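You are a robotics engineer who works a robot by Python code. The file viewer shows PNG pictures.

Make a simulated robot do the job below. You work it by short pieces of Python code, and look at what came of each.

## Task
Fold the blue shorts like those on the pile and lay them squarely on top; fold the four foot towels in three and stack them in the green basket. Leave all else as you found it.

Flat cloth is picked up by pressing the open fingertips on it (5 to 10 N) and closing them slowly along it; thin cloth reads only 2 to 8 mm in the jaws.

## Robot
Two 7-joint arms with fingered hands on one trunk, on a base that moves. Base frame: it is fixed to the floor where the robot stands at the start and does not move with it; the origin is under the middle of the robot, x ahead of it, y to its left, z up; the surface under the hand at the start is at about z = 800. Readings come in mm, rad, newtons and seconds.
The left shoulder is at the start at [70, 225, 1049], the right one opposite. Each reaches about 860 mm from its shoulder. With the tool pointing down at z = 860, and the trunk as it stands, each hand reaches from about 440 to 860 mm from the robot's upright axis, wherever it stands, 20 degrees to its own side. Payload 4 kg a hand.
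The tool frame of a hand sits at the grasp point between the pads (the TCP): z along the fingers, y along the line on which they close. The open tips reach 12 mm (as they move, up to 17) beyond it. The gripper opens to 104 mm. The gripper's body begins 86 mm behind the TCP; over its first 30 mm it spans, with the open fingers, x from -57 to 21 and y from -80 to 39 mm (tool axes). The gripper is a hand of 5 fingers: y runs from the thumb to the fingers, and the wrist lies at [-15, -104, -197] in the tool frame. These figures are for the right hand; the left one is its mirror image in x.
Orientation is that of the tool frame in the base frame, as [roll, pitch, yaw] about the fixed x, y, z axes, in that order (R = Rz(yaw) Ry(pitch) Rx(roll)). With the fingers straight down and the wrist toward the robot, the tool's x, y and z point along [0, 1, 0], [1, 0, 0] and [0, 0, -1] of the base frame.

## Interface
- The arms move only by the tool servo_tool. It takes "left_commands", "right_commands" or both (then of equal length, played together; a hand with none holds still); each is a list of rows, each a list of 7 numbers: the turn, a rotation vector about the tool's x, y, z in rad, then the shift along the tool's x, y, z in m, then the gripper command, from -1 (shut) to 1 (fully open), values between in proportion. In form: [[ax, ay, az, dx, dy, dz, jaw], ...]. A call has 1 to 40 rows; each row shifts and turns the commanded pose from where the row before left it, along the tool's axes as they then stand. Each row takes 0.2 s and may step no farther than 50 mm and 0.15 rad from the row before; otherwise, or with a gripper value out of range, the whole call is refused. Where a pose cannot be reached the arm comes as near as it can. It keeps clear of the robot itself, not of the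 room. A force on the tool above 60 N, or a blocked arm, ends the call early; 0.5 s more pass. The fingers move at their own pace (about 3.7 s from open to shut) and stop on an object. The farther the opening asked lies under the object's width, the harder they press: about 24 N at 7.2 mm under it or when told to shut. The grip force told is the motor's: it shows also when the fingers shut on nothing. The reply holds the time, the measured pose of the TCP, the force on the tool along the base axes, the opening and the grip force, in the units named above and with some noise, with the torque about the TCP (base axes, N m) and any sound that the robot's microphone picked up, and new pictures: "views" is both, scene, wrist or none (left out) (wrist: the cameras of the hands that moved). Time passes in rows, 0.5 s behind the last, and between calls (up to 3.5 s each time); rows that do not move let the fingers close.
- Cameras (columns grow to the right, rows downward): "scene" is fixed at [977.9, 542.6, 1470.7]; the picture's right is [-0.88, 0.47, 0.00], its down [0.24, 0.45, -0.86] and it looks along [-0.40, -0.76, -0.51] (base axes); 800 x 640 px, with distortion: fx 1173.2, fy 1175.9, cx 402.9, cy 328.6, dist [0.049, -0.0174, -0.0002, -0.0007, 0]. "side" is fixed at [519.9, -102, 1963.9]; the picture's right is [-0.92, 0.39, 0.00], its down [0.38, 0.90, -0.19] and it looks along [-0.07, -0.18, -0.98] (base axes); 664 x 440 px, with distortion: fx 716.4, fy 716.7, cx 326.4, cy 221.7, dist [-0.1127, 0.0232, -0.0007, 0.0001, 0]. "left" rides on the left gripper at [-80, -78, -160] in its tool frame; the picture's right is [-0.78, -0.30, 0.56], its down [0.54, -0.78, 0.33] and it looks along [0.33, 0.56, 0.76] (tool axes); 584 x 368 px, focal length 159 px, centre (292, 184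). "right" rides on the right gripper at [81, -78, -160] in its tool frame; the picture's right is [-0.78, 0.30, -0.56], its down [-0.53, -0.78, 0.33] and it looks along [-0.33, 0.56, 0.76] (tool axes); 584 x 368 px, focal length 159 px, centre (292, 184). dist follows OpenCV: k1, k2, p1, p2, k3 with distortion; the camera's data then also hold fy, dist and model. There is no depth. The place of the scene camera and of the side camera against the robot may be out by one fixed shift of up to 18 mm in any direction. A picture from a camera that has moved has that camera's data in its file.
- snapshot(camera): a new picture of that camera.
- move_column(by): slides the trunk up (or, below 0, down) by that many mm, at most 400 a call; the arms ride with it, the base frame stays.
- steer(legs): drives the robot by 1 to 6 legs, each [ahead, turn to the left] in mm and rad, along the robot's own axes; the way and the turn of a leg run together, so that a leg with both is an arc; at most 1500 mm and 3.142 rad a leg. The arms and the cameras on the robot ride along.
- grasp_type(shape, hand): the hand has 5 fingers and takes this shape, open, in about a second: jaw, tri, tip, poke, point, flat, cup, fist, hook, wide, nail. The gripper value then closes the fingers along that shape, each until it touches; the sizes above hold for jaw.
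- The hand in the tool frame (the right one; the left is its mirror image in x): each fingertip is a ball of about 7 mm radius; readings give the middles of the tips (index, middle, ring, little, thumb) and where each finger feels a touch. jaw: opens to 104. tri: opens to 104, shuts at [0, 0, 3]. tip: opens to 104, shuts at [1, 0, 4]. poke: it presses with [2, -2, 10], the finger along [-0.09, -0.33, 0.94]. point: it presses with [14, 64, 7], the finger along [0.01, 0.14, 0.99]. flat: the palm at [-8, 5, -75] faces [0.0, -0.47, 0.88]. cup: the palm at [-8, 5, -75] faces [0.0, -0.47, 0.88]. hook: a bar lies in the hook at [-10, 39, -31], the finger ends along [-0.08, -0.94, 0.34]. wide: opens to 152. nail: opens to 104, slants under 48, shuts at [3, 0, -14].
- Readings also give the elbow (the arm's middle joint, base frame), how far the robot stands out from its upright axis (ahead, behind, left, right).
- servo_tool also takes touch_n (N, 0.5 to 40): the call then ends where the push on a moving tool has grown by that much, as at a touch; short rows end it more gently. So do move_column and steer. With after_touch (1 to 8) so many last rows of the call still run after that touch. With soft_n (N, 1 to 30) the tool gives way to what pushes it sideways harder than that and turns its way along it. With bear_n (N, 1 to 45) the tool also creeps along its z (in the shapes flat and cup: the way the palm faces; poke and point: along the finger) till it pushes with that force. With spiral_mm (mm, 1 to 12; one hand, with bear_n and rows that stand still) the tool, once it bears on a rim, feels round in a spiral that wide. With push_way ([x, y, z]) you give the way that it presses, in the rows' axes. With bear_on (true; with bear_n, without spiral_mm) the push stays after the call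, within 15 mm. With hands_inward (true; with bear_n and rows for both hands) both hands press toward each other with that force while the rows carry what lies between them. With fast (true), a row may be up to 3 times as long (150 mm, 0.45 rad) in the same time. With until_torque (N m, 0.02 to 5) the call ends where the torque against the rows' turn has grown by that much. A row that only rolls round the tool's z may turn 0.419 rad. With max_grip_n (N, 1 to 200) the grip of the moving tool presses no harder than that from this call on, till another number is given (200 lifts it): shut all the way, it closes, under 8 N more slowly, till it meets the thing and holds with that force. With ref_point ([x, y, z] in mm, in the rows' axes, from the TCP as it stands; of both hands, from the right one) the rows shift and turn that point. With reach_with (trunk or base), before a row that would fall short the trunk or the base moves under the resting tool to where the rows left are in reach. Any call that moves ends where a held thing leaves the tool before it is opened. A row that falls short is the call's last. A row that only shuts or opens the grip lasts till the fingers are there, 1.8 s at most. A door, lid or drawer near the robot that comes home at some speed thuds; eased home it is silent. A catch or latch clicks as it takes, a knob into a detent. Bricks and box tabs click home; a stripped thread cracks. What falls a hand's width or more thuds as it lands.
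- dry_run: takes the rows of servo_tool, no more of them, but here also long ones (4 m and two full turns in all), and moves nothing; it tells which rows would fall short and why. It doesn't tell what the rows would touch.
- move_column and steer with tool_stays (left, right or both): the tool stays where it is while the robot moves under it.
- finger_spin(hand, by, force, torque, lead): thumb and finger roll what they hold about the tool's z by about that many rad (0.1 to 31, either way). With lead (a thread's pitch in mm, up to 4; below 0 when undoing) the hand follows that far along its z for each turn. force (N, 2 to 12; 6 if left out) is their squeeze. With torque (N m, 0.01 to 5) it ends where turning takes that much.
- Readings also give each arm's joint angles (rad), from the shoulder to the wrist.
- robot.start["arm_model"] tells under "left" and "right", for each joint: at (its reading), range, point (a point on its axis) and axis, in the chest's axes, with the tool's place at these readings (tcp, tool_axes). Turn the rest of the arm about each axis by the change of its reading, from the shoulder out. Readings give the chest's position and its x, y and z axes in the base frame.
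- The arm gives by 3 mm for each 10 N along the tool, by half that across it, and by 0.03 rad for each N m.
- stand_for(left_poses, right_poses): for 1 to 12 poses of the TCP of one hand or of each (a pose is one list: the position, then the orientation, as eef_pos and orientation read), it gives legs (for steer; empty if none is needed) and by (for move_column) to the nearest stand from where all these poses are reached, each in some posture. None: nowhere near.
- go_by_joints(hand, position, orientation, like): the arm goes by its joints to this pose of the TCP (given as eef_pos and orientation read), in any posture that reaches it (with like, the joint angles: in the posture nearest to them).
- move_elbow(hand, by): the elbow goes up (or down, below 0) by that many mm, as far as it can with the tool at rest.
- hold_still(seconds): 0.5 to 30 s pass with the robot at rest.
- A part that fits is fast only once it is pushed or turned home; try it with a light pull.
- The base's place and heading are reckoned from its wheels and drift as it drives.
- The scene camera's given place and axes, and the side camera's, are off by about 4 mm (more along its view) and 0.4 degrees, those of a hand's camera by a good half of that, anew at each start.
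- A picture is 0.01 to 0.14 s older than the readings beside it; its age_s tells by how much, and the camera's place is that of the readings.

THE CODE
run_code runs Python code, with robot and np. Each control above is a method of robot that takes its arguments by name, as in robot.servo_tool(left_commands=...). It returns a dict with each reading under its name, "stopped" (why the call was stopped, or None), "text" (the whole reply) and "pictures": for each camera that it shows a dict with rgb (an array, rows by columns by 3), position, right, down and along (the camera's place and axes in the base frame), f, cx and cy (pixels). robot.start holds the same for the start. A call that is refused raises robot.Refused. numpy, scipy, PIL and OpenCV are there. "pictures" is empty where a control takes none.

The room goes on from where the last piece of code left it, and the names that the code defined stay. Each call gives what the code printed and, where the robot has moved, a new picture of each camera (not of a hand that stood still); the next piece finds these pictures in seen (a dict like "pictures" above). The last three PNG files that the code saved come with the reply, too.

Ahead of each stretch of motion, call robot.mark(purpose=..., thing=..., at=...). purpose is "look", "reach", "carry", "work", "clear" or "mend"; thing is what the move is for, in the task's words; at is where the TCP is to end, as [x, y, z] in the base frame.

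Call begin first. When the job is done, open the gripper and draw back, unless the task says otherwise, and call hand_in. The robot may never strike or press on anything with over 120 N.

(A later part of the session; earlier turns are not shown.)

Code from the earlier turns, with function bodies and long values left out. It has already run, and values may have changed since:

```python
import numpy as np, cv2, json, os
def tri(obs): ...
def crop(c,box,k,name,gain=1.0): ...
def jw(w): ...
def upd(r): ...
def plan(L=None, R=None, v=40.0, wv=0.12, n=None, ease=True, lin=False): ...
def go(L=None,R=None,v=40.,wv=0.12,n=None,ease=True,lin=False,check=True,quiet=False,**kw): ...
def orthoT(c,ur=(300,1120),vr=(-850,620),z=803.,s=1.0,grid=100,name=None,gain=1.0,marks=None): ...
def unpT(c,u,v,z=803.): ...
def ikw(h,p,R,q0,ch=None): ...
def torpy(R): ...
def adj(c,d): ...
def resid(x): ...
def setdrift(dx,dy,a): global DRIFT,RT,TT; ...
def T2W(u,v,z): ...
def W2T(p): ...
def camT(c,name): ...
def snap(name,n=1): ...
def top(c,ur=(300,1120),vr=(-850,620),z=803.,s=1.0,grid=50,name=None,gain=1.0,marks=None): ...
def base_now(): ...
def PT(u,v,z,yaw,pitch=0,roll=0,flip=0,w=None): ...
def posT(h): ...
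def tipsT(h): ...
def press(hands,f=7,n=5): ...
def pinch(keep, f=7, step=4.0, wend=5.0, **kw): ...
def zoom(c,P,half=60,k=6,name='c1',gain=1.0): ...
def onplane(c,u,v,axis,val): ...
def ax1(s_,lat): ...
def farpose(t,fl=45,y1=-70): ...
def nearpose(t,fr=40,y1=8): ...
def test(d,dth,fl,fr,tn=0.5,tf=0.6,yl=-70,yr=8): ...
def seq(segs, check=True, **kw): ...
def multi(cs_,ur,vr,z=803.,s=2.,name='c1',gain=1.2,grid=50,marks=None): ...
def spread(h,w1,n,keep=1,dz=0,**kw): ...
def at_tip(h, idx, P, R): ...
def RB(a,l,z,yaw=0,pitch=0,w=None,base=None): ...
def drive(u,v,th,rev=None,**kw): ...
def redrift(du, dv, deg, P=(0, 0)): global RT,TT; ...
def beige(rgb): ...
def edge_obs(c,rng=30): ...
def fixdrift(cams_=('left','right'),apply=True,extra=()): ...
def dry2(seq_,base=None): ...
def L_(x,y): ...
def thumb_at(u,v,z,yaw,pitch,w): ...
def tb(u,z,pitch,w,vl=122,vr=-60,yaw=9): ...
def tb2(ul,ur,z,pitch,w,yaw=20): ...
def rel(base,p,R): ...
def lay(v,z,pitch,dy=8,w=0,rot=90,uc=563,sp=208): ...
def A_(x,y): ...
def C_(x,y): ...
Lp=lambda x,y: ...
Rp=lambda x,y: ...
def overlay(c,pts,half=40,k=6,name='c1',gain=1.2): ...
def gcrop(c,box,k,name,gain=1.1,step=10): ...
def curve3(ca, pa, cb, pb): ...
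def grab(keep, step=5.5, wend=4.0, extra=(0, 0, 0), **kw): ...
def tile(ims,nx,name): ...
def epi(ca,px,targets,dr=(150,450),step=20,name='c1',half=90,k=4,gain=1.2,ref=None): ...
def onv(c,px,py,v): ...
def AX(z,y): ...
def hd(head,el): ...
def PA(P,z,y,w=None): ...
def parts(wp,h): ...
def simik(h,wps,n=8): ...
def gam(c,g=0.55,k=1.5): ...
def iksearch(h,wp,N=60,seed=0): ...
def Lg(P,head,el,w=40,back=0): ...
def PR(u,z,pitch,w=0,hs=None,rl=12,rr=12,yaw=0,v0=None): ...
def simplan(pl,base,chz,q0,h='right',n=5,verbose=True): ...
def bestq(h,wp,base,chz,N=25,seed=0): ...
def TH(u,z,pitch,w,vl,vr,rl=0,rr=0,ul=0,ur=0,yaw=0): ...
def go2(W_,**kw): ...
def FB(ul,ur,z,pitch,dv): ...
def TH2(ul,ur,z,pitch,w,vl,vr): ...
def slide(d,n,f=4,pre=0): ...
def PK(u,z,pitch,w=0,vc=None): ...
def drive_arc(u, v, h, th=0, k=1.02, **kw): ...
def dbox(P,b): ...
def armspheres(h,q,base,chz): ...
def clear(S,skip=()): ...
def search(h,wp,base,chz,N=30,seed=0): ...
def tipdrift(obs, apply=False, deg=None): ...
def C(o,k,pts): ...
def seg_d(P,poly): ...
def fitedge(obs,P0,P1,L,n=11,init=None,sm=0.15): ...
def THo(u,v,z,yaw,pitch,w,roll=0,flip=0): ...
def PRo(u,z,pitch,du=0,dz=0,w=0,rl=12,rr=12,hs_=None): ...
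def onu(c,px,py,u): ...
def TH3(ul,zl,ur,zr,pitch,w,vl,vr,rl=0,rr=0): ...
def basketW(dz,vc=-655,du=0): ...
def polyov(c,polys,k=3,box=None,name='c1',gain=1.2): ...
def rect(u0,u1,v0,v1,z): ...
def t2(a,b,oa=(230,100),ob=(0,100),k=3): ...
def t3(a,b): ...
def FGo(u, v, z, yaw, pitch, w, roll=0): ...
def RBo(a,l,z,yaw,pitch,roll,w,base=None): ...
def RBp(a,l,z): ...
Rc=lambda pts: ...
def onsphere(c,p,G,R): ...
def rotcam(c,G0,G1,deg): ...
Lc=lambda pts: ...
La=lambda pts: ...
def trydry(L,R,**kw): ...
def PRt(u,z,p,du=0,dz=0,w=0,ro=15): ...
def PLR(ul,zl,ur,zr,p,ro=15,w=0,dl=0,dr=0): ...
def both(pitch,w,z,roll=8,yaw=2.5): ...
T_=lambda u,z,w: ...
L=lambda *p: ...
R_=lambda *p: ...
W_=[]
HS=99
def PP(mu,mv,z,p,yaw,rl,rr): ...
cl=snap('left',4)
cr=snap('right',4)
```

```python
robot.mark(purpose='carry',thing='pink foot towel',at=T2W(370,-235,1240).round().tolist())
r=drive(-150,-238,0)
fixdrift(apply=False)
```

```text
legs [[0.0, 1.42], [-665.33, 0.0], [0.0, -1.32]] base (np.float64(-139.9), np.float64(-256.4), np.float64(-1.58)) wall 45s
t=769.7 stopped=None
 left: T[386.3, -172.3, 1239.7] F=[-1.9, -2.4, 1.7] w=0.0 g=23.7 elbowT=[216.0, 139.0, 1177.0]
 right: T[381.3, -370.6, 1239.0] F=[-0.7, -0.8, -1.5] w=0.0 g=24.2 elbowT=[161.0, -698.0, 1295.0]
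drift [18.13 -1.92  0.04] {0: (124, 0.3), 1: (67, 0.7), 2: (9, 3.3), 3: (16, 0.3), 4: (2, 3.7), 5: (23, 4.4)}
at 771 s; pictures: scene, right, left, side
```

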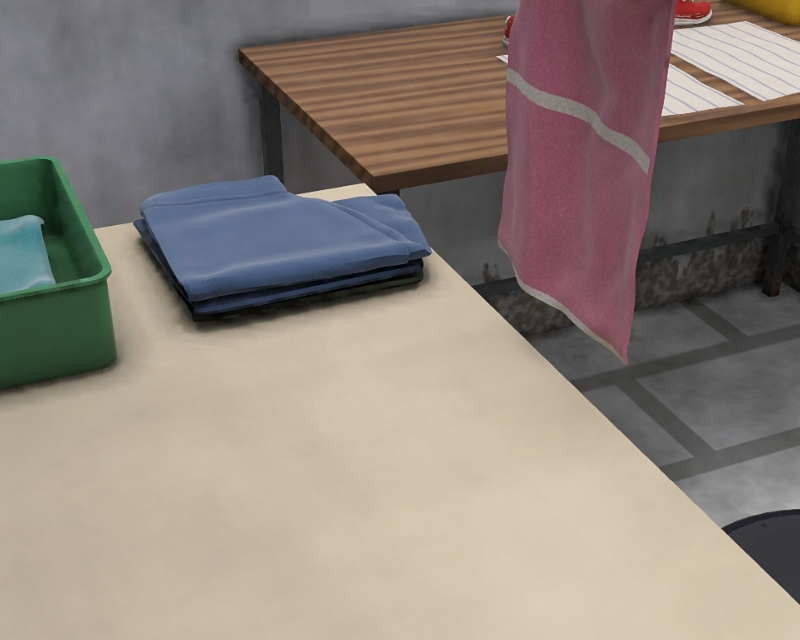

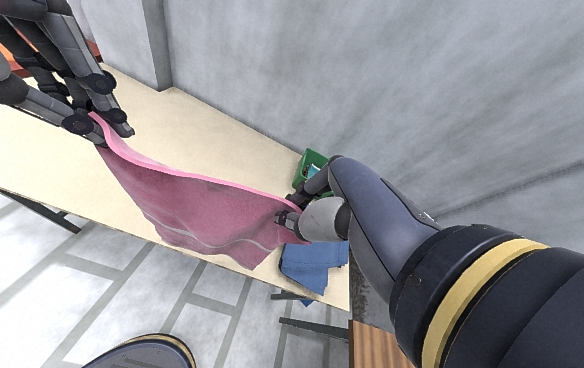

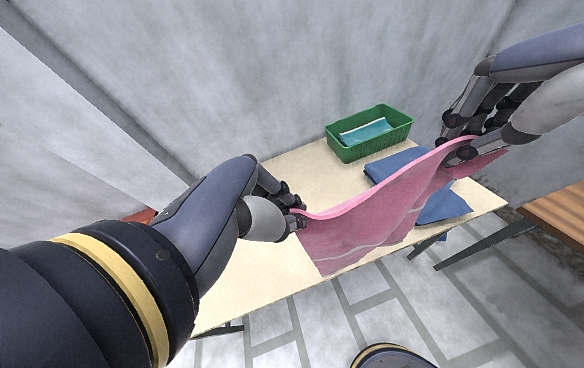

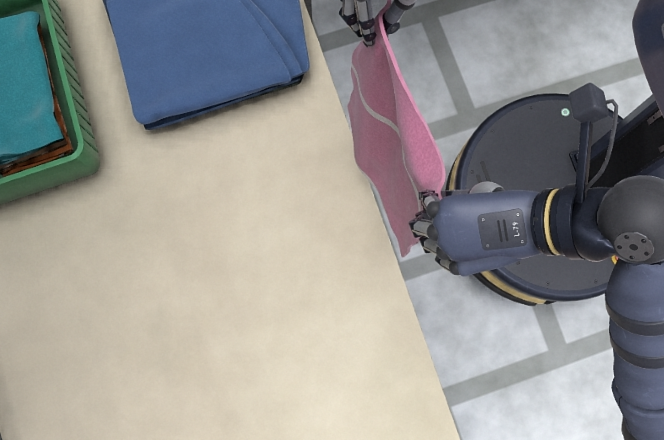

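```python
fixdrift(apply=True); fixdrift(apply=True)
redrift(0,7,0)
cl=snap('left',4); cr=snap('right',4); cs=snap('scene',4); sd=snap('side',4)
print(base_now(),posT('left'),posT('right'))
tl=tipsT('left'); tr=tipsT('right')
overlay(sd,[tr[0],tl[0],tl[3]],half=30,k=7,name='c3')
crop(cs,(470,0,710,380),3,'c1',1.3); crop(sd,(320,0,480,290),5,'c2',1.3)
```

```text
drift [18.16 -5.17  0.06] {0: (124, 0.3), 1: (68, 0.7), 2: (7, 7.0), 3: (16, 0.1), 4: (2, 7.0), 5: (24, 1.4)}
drift [0.1  0.99 0.02] {0: (129, 0.4), 1: (68, 0.6), 2: (11, 1.0), 3: (16, -0.3), 4: (2, 5.9), 5: (24, 2.4)}
(np.float64(-158.2), np.float64(-258.1), np.float64(-1.66)) [ 368.18176115 -174.80164343 1239.7       ] [ 362.88357024 -373.02469752 1239.        ]
at 772 s; pictures: c3.png, c1.png, c2.png
```

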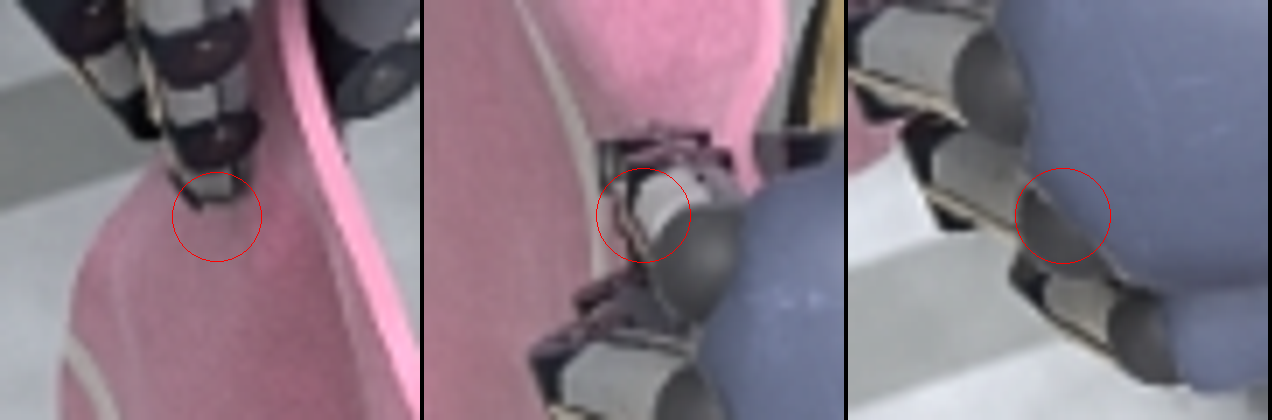

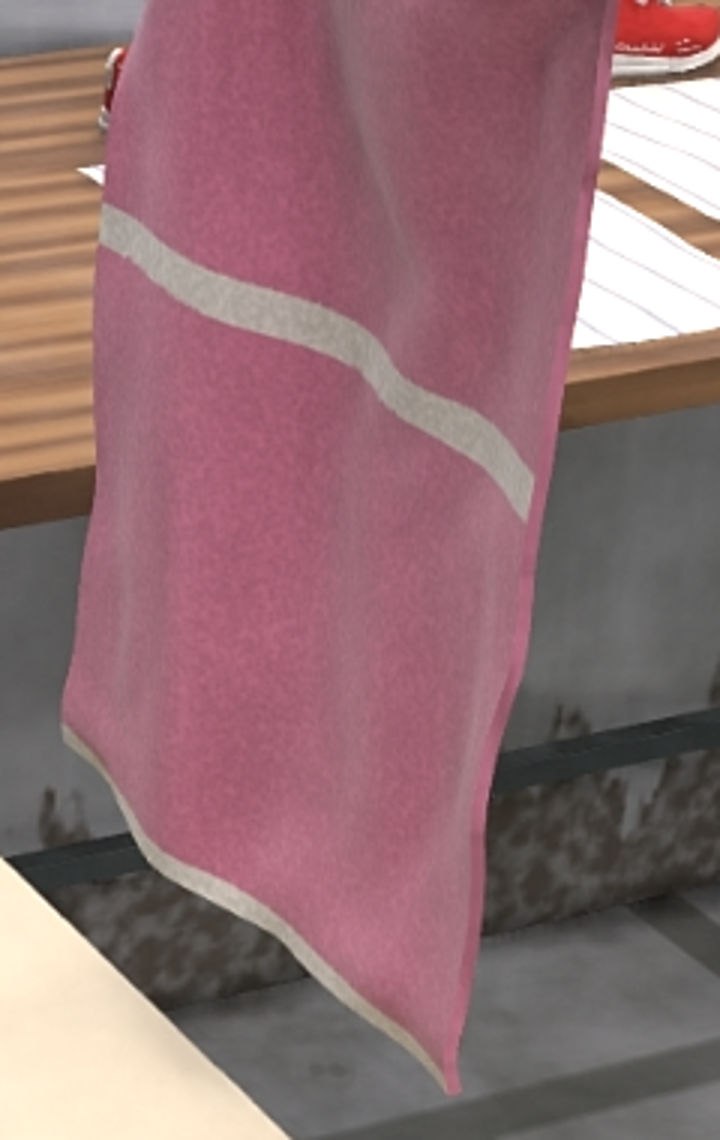

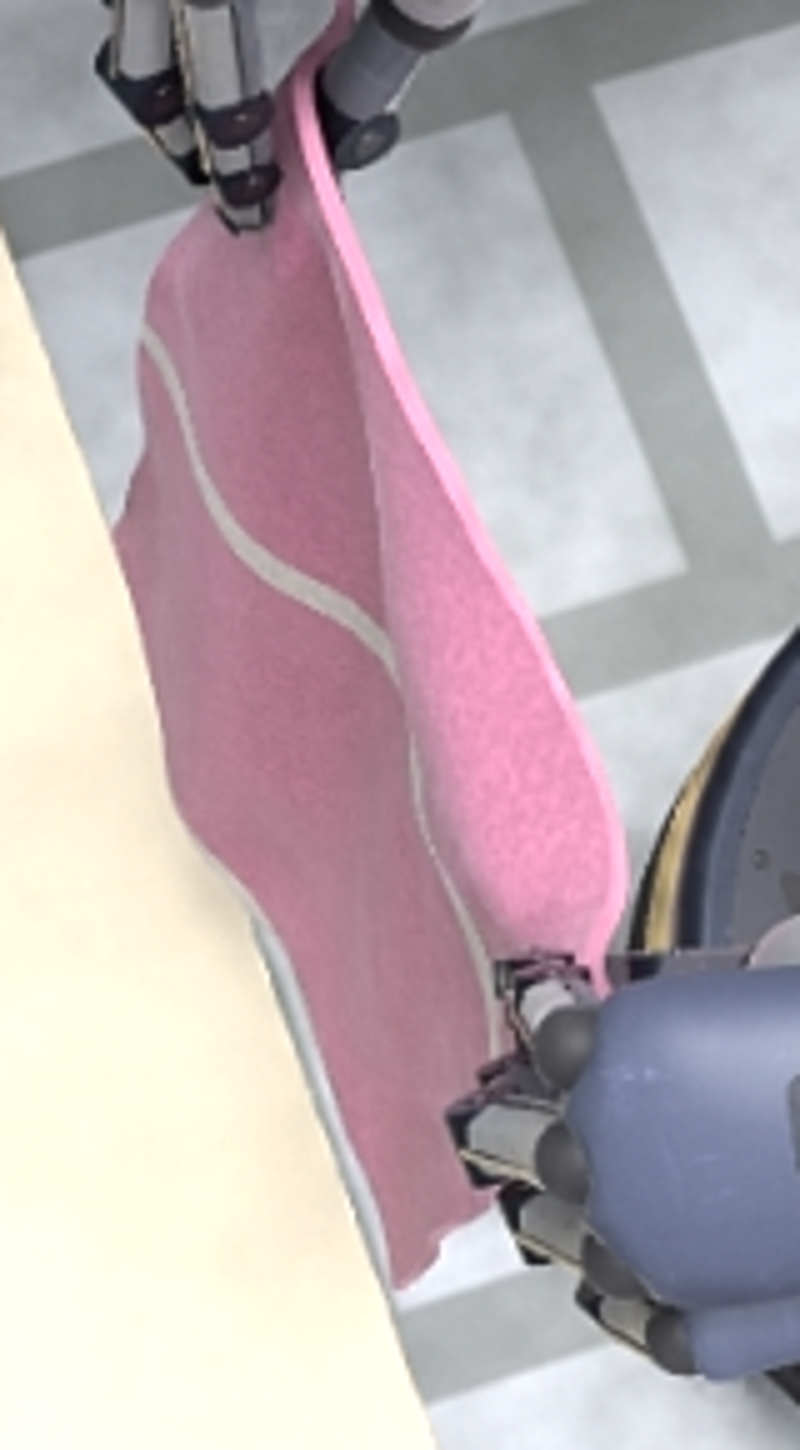

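```python
S=lambda *p:C((470,0),3,[p])[0]; D=lambda *p:C((320,0),5,[p])[0]
def t2(a,b):
    P,e=tri([(cs,*a),(sd,*b)]); return P.round(1).tolist(),float(np.abs(e).max().round(1))
print('low left',t2(S(455,1093),D(400,1290)))
print('low right',t2(S(62,738),D(112,535)))
print('stripe right',t2(S(102,222),D(142,330)))
print('stripe left ray',[np.round(onv(cs,*S(535,505),v)).tolist() for v in (-170,-160,-150)])
print('low edge',[np.round(onu(cs,*S(*p),372)).tolist() for p in [(62,738),(150,868),(270,935),(455,1093)]])
crop(cl,(270,110,530,290),5,'c1',1.3); crop(cr,(70,100,330,280),5,'c2',1.3)
```

```text
low left ([365.2, -174.9, 875.2], 0.1)
low right ([372.6, -432.5, 883.7], 0.6)
stripe right ([375.0, -415.0, 1085.0], 0.6)
stripe left ray [[364.0, -170.0, 1075.0], [371.0, -160.0, 1080.0], [378.0, -150.0, 1085.0]]
low edge [[372.0, -435.0, 882.0], [372.0, -364.0, 863.0], [372.0, -280.0, 879.0], [372.0, -165.0, 882.0]]
at 772 s; pictures: c1.png, c2.png
```

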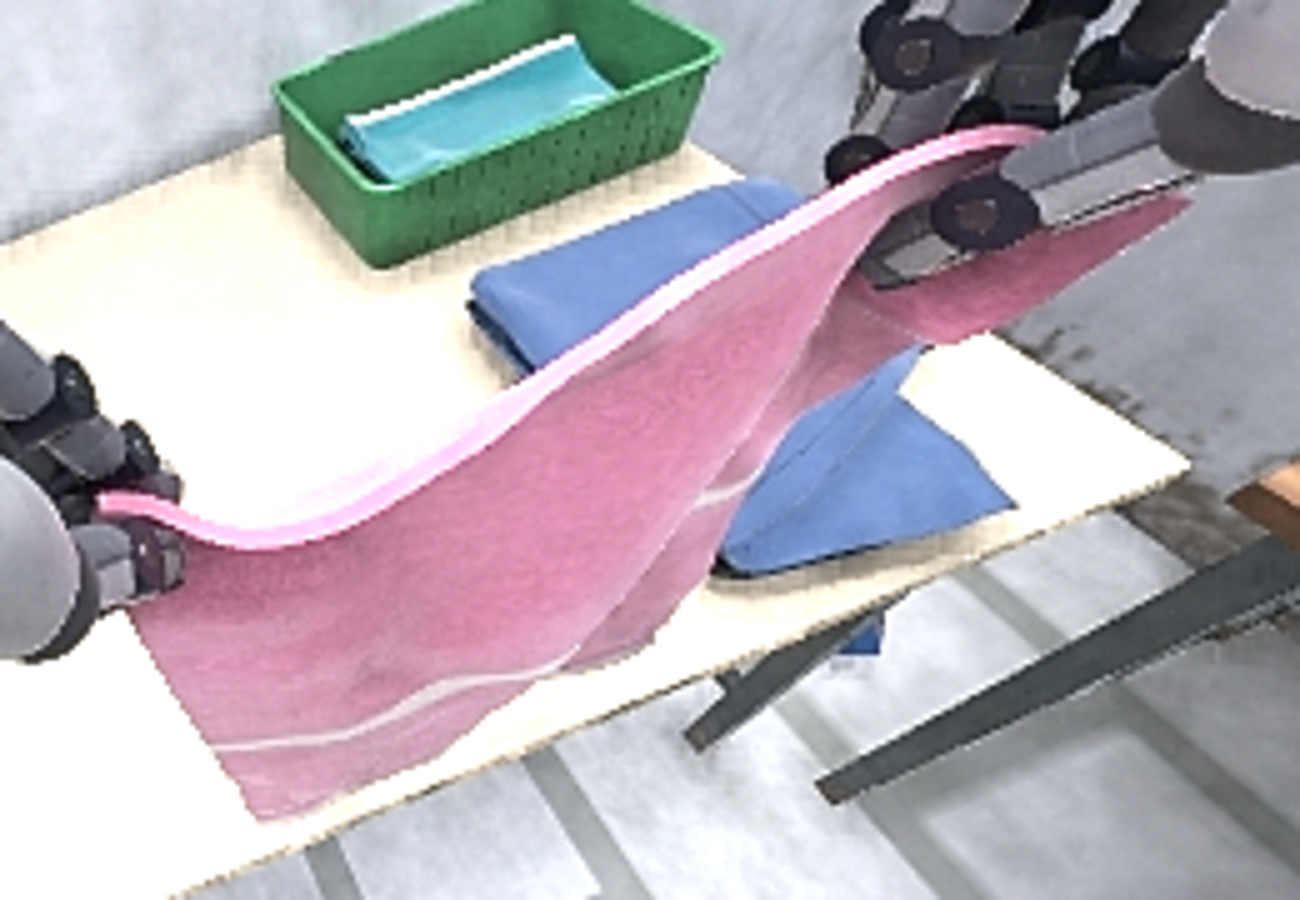

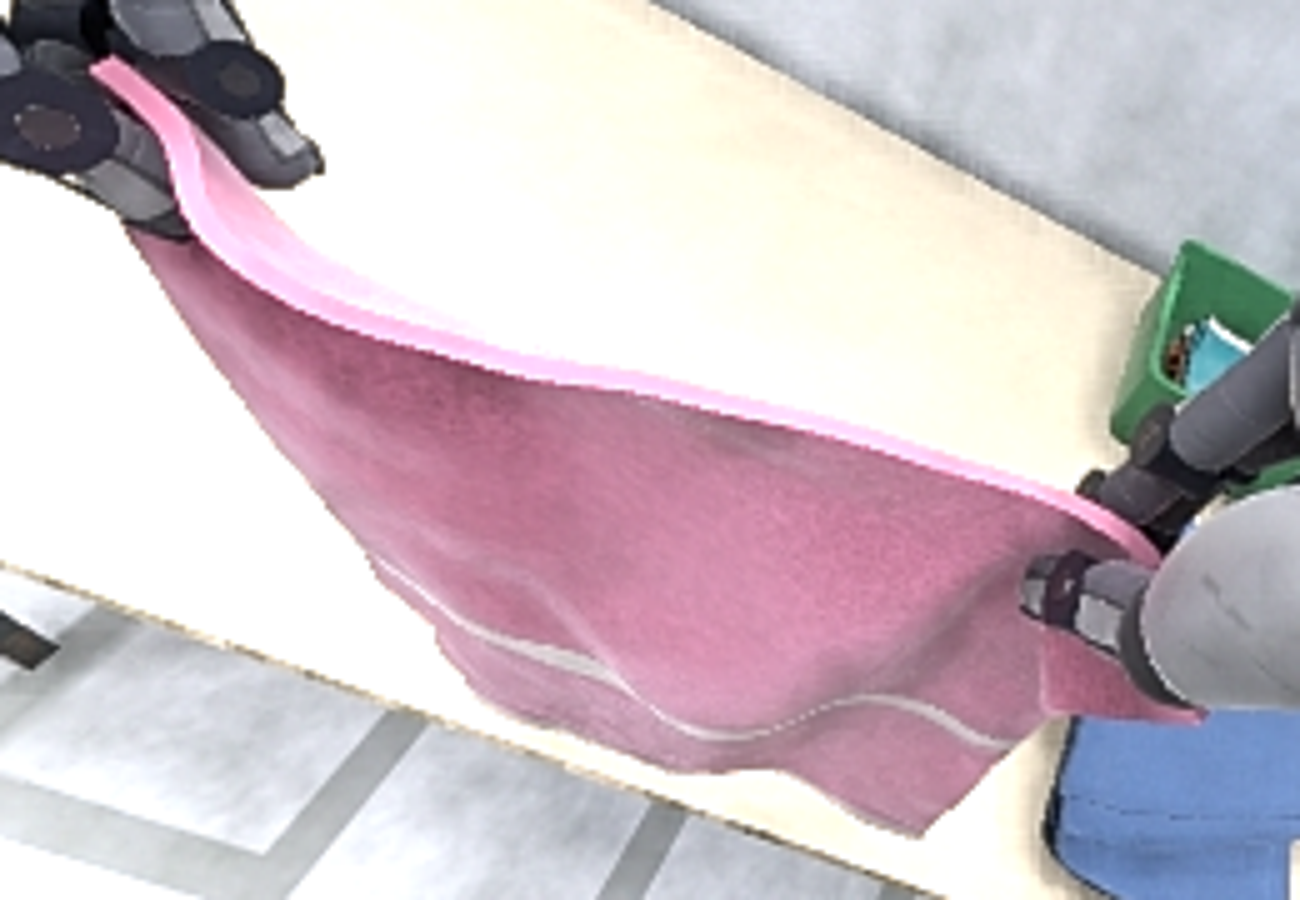

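```python
import linecache
ks=sorted([k for k in linecache.cache if k.startswith('code')],key=lambda k:int(k[4:]))
V0=-245; HS=102
robot.mark(purpose='work',thing='pink foot towel, lay it flat',at=T2W(630,V0-HS,898).round().tolist())
Pp=lambda u,z,p,du=0,dz=0: PRo(u,z,p,du,dz,0,rl=24,rr=13)
W_=[Pp(325,1190,8,0,6),Pp(320,1100,8,0,8),Pp(338,1035,8,0,8),Pp(415,980,6,3,7),Pp(500,922,8,6,5),Pp(625,897,12,8,2)]
r=go2(W_,v=30)
cs=snap('scene',2); cd=snap('side',2); cl=snap('left',2); cr=snap('right',2)
top(cd,(280,760),(-460,-60),z=803,s=2,name='c1',gain=1.2)
multi([cl,cr,cs],(440,640),(-420,-100),z=805,s=1.5,name='c3')
```

```text
rows 21, wall 29s; err {'left': [87.7, 26.2, -0.4], 'right': [86.8, 25.5, -0.3]}
t=777.8 stopped=None
 left: T[633.5, -143.6, 898.6] F=[-2.2, -0.3, 2.7] w=0.0 g=23.4 elbowT=[201.0, 49.0, 1060.0]
 right: T[624.6, -348.4, 896.7] F=[-1.5, -0.3, -0.3] w=0.0 g=23.7 elbowT=[220.0, -554.0, 1133.0]
  left joints allow a turn about the tool's z of: [0.175, -1.222]
  right joints allow a turn about the tool's z of: [0.873, -0.175]
at 779 s; pictures: scene, right, left, side, c1.png, c3.png
```

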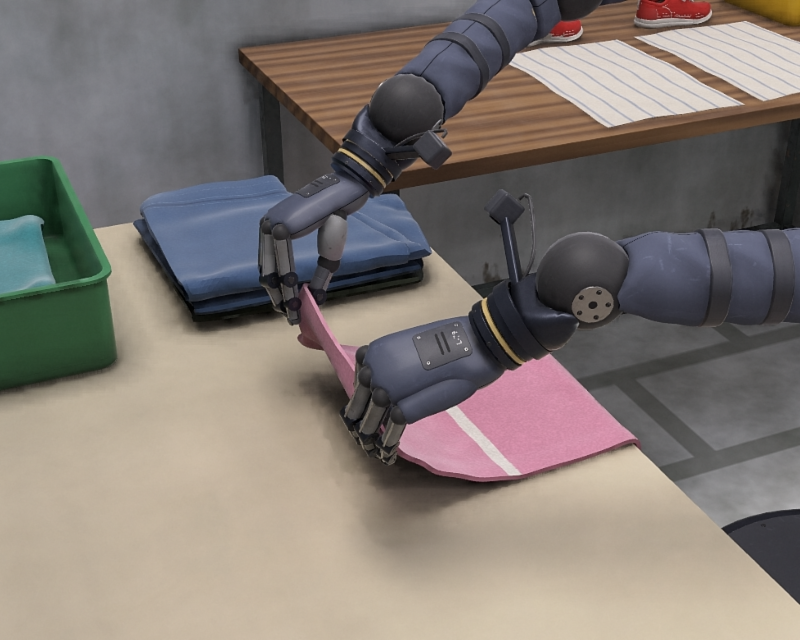

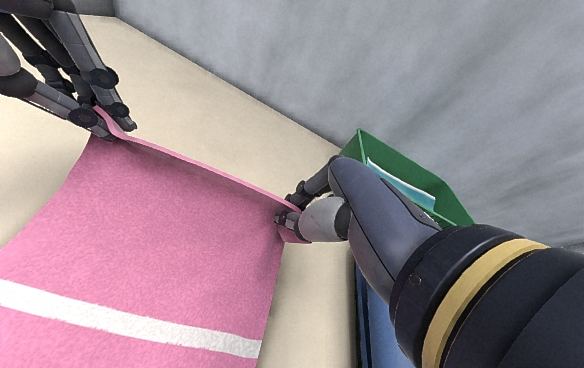

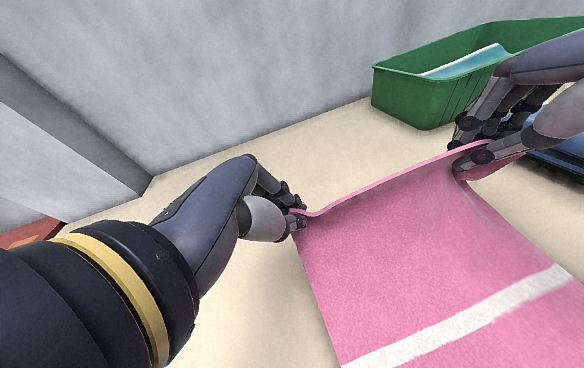

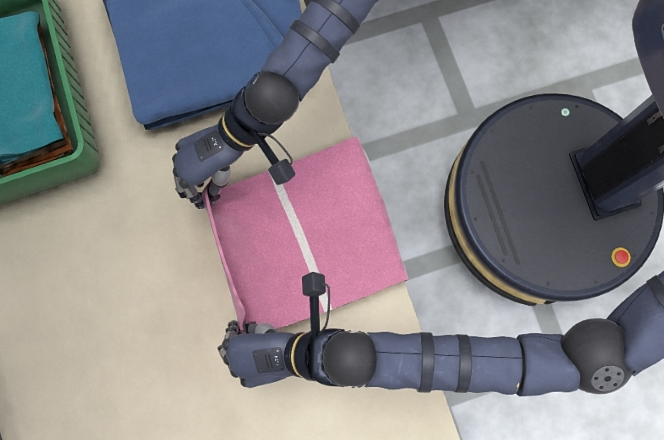

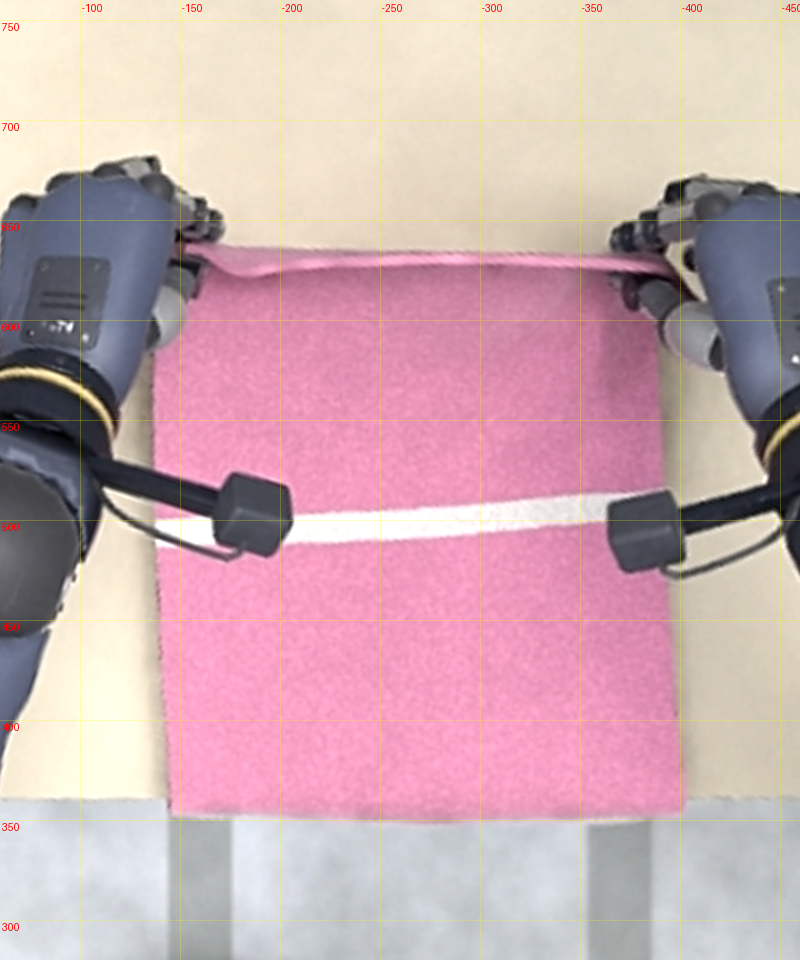

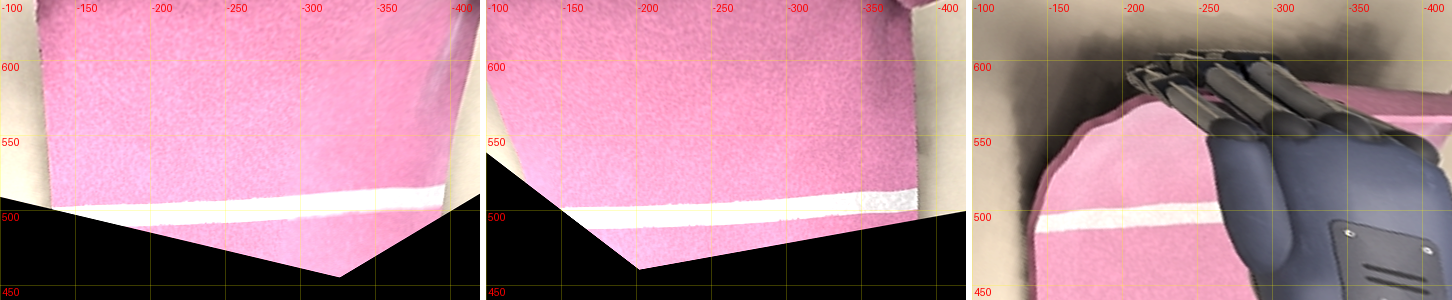

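```python
def PL2(ul,zl,ur,zr,p,rl=24,rr=13,dl=0,dr=0,w=0): return (PT(ul,V0+HS+dl,zl,0,p,-rl,w=w),PT(ur,V0-HS+dr,zr,0,p,rr,w=w))
W_=[PL2(667,899,645,897,16,rl=20,dl=-3,dr=-3)]
print(dry2(W_))
r=go2(W_,n=4)
cs=snap('scene',2); cd=snap('side',2); cl=snap('left',2); cr=snap('right',2)
top(cd,(280,760),(-460,-60),z=803,s=2,name='c1',gain=1.2)
multi([cl,cr,cs],(440,640),(-420,-100),z=805,s=1.5,name='c3')
```

```text
every row is in reach
rows 4, wall 6s; err {'left': [86.7, 26.4, 0.3], 'right': [87.6, 26.6, -0.4]}
t=779.7 stopped=None
 left: T[666.5, -146.5, 899.3] F=[-3.3, -2.6, 1.7] w=0.0 g=24.0 elbowT=[217.0, 13.0, 1077.0]
 right: T[645.3, -350.3, 896.6] F=[-0.7, 0.1, -1.4] w=0.0 g=24.1 elbowT=[221.0, -540.0, 1126.0]
  left joints allow a turn about the tool's z of: [0.0, -0.873]
  right joints allow a turn about the tool's z of: [0.873, 0.0]
at 780 s; pictures: scene, right, left, side, c1.png, c3.png
```

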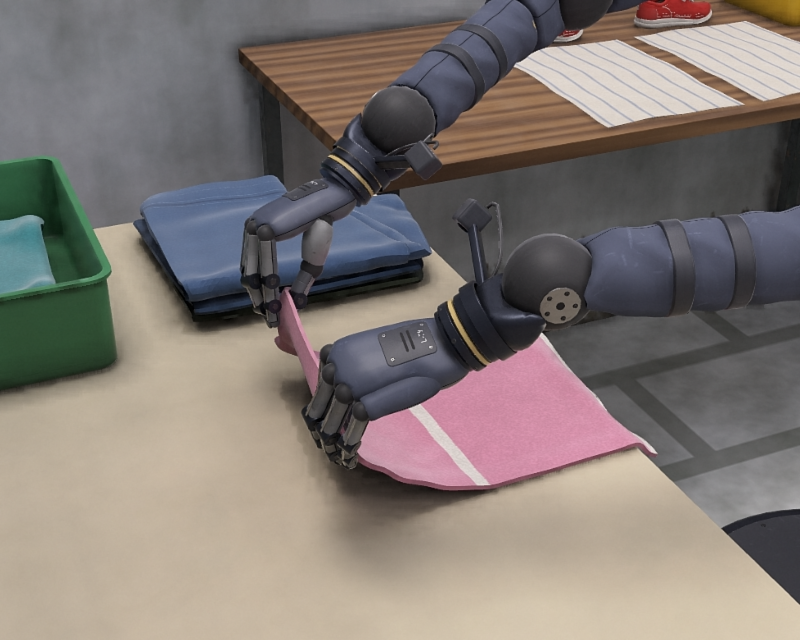

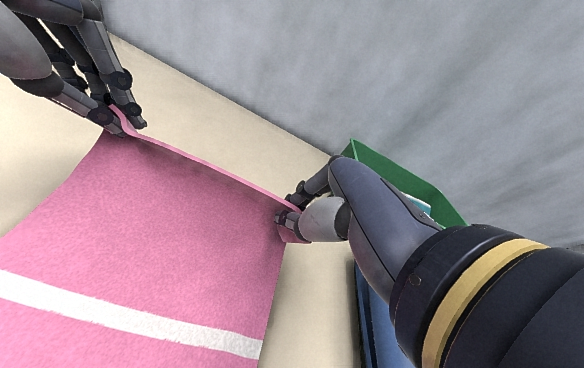

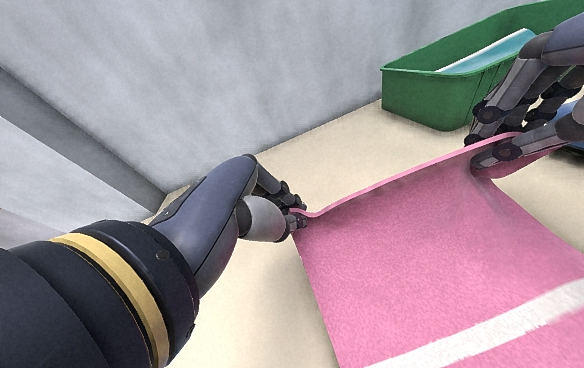

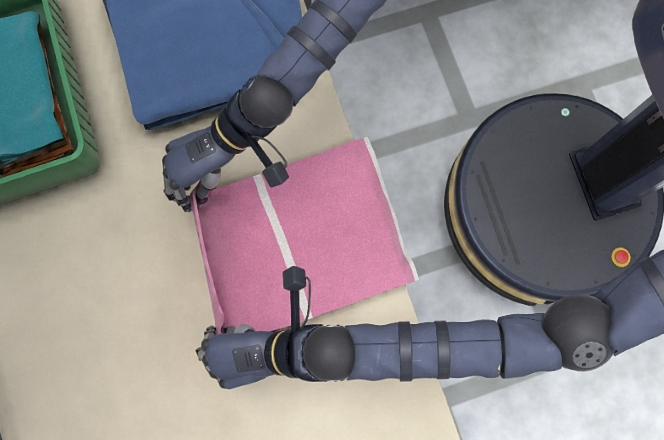

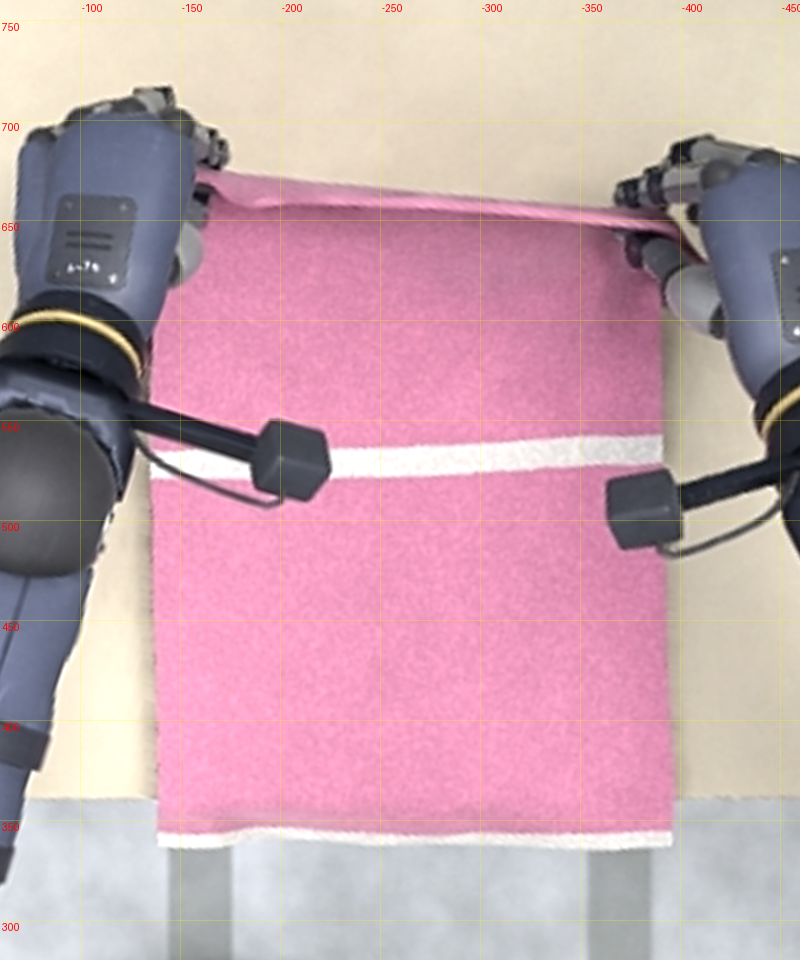

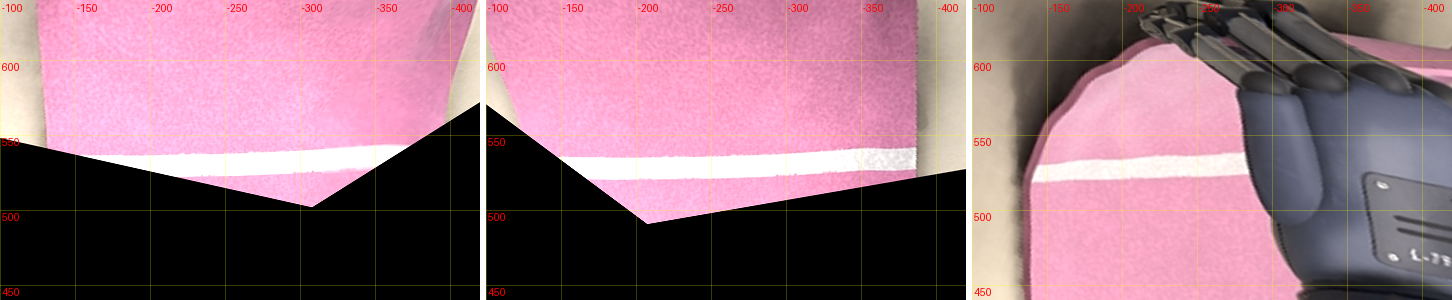

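```python
robot.mark(purpose='work',thing='pink foot towel, first fold',at=T2W(519,-350,824).round().tolist())
W_=[PL2(623,899,627,886,22,rl=20,dl=-3,dr=-3),PL2(577,893,587,881,30,rl=20,dl=-3,dr=-3),PL2(532,865,549,856,40,rl=20,dl=-2,dr=-3),PL2(497,825,519,824,47,rl=20,dl=-2,dr=-3)]
r=go2(W_,v=20)
cs=snap('scene',2); cd=snap('side',2); cl=snap('left',2); cr=snap('right',2)
top(cd,(300,640),(-440,-100),z=808,s=2.4,name='c3',gain=1.2)
crop(cs,(300,260,700,540),2.6,'c2',1.2)
multi([cl,cr],(430,630),(-420,-100),z=810,s=2,name='c1')
```

```text
rows 12, wall 18s; err {'left': [87.5, 26.4, -0.9], 'right': [86.9, 26.4, 0.9]}
t=783.2 stopped=None
 left: T[497.3, -145.5, 824.1] F=[-1.5, -1.6, 1.9] w=0.0 g=24.4 elbowT=[-2.0, 28.0, 896.0]
 right: T[518.6, -350.5, 824.9] F=[-0.6, 0.0, 0.0] w=0.0 g=24.1 elbowT=[98.0, -615.0, 975.0]
  left joints allow a turn about the tool's z of: [5.236, -0.524]
  right joints allow a turn about the tool's z of: [2.967, -1.92]
at 783 s; pictures: scene, right, left, side, c3.png, c2.png, c1.png
```

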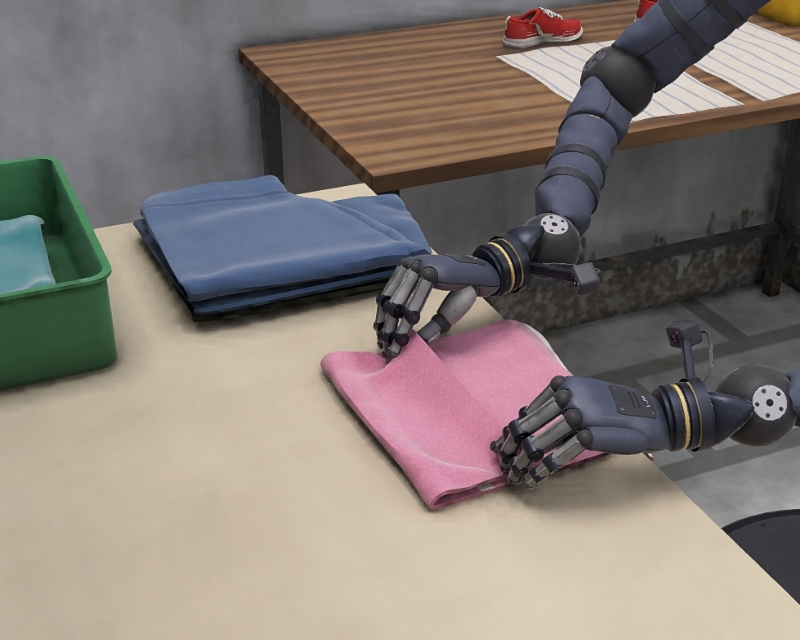

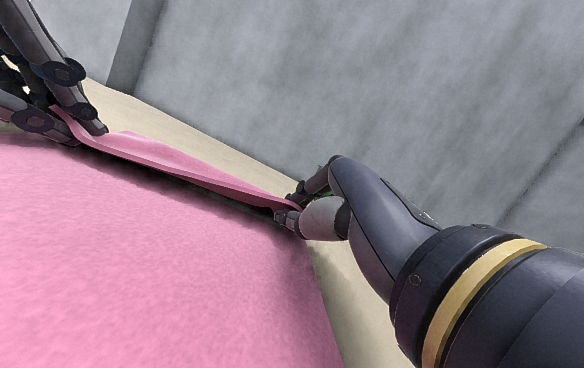

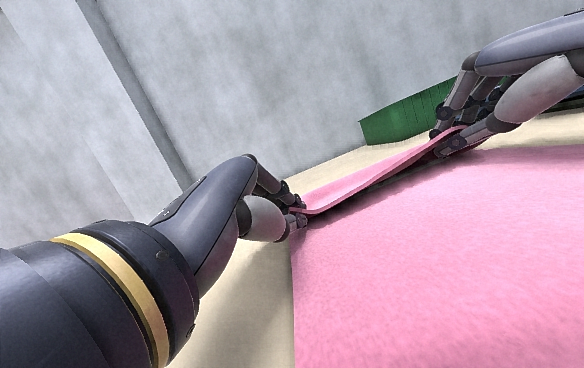

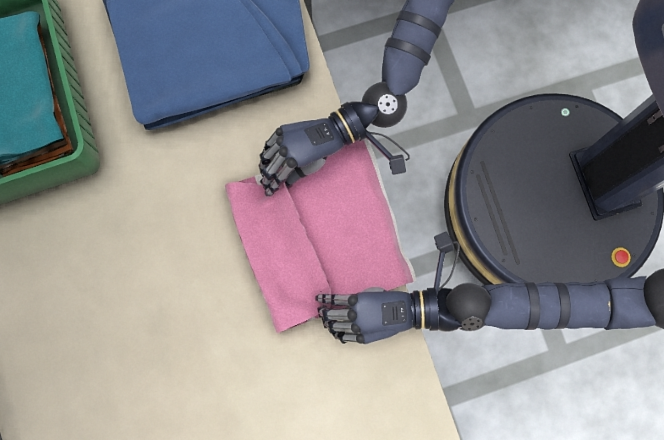

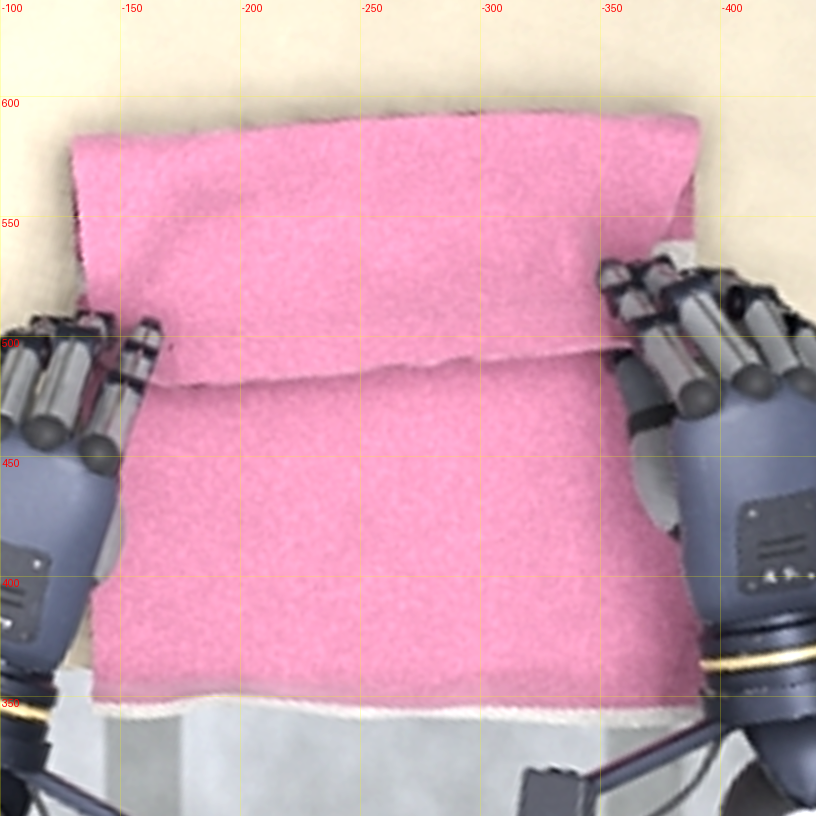

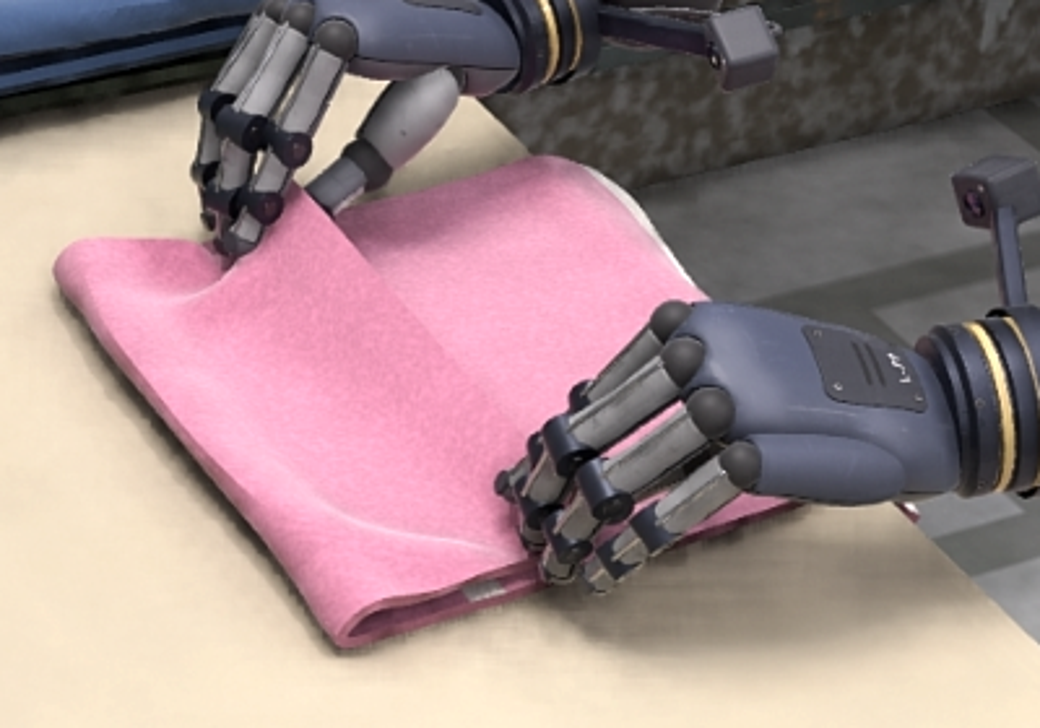

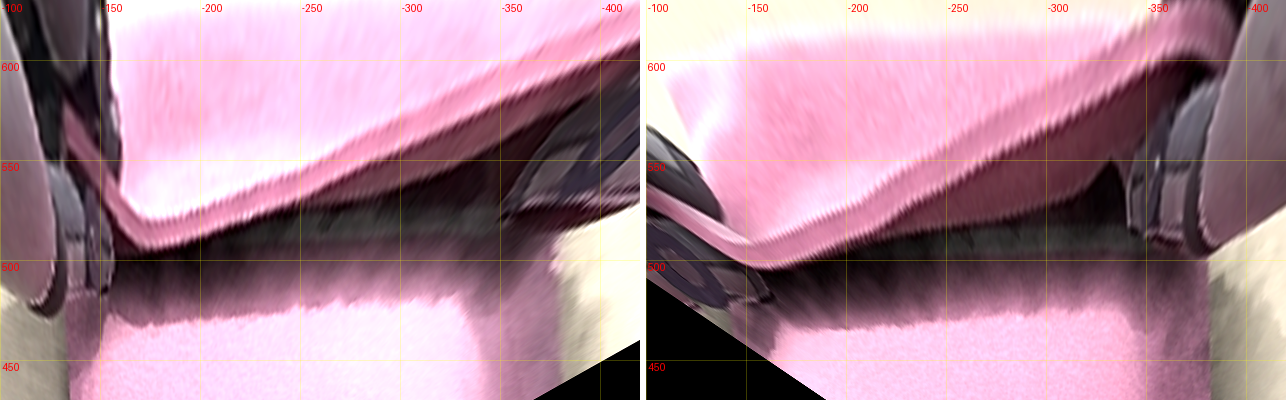

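```python
robot.mark(purpose='clear',thing='pink foot towel, first fold',at=T2W(470,-350,838).round().tolist())
tl,tr=tipsT('left')[4],tipsT('right')[4]; print(tl,tr)
vl,vr=tl[1],tr[1]
a=PL2(487,824,507,824,47,rl=20,dl=-2,dr=-3)
r=seq([(*a,2),(*TH3(tl[0]-12,816,tr[0]-14,817,48,22,vl,vr,18,13),5),(*TH3(tl[0]-40,816.5,tr[0]-50,817,50,34,vl,vr,13,10),3),(*TH3(436,818,440,818,52,38,vl-2,vr-6,8,8),3)])
cs=snap('scene',2); cd=snap('side',2)
top(cd,(300,640),(-440,-100),z=808,s=2.4,name='c3',gain=1.2)
crop(cs,(300,260,700,540),2.6,'c2',1.2)
```

```text
[ 493.1 -147.1  815. ] [ 516.9 -343.2  819.8]
wall 19s
t=786.3 stopped=None
 left: T[450.5, -148.7, 840.4] F=[-2.8, 0.5, 2.7] w=38.4 g=0.1 elbowT=[-72.0, -55.0, 880.0]
 right: T[453.8, -349.4, 839.6] F=[-1.7, -1.7, -1.9] w=37.2 g=0.1 elbowT=[64.0, -636.0, 962.0]
  left joints allow a turn about the tool's z of: [2.443, 0.0]
  right joints allow a turn about the tool's z of: [1.92, -5.411]
at 786 s; pictures: scene, right, left, side, c3.png, c2.png
```

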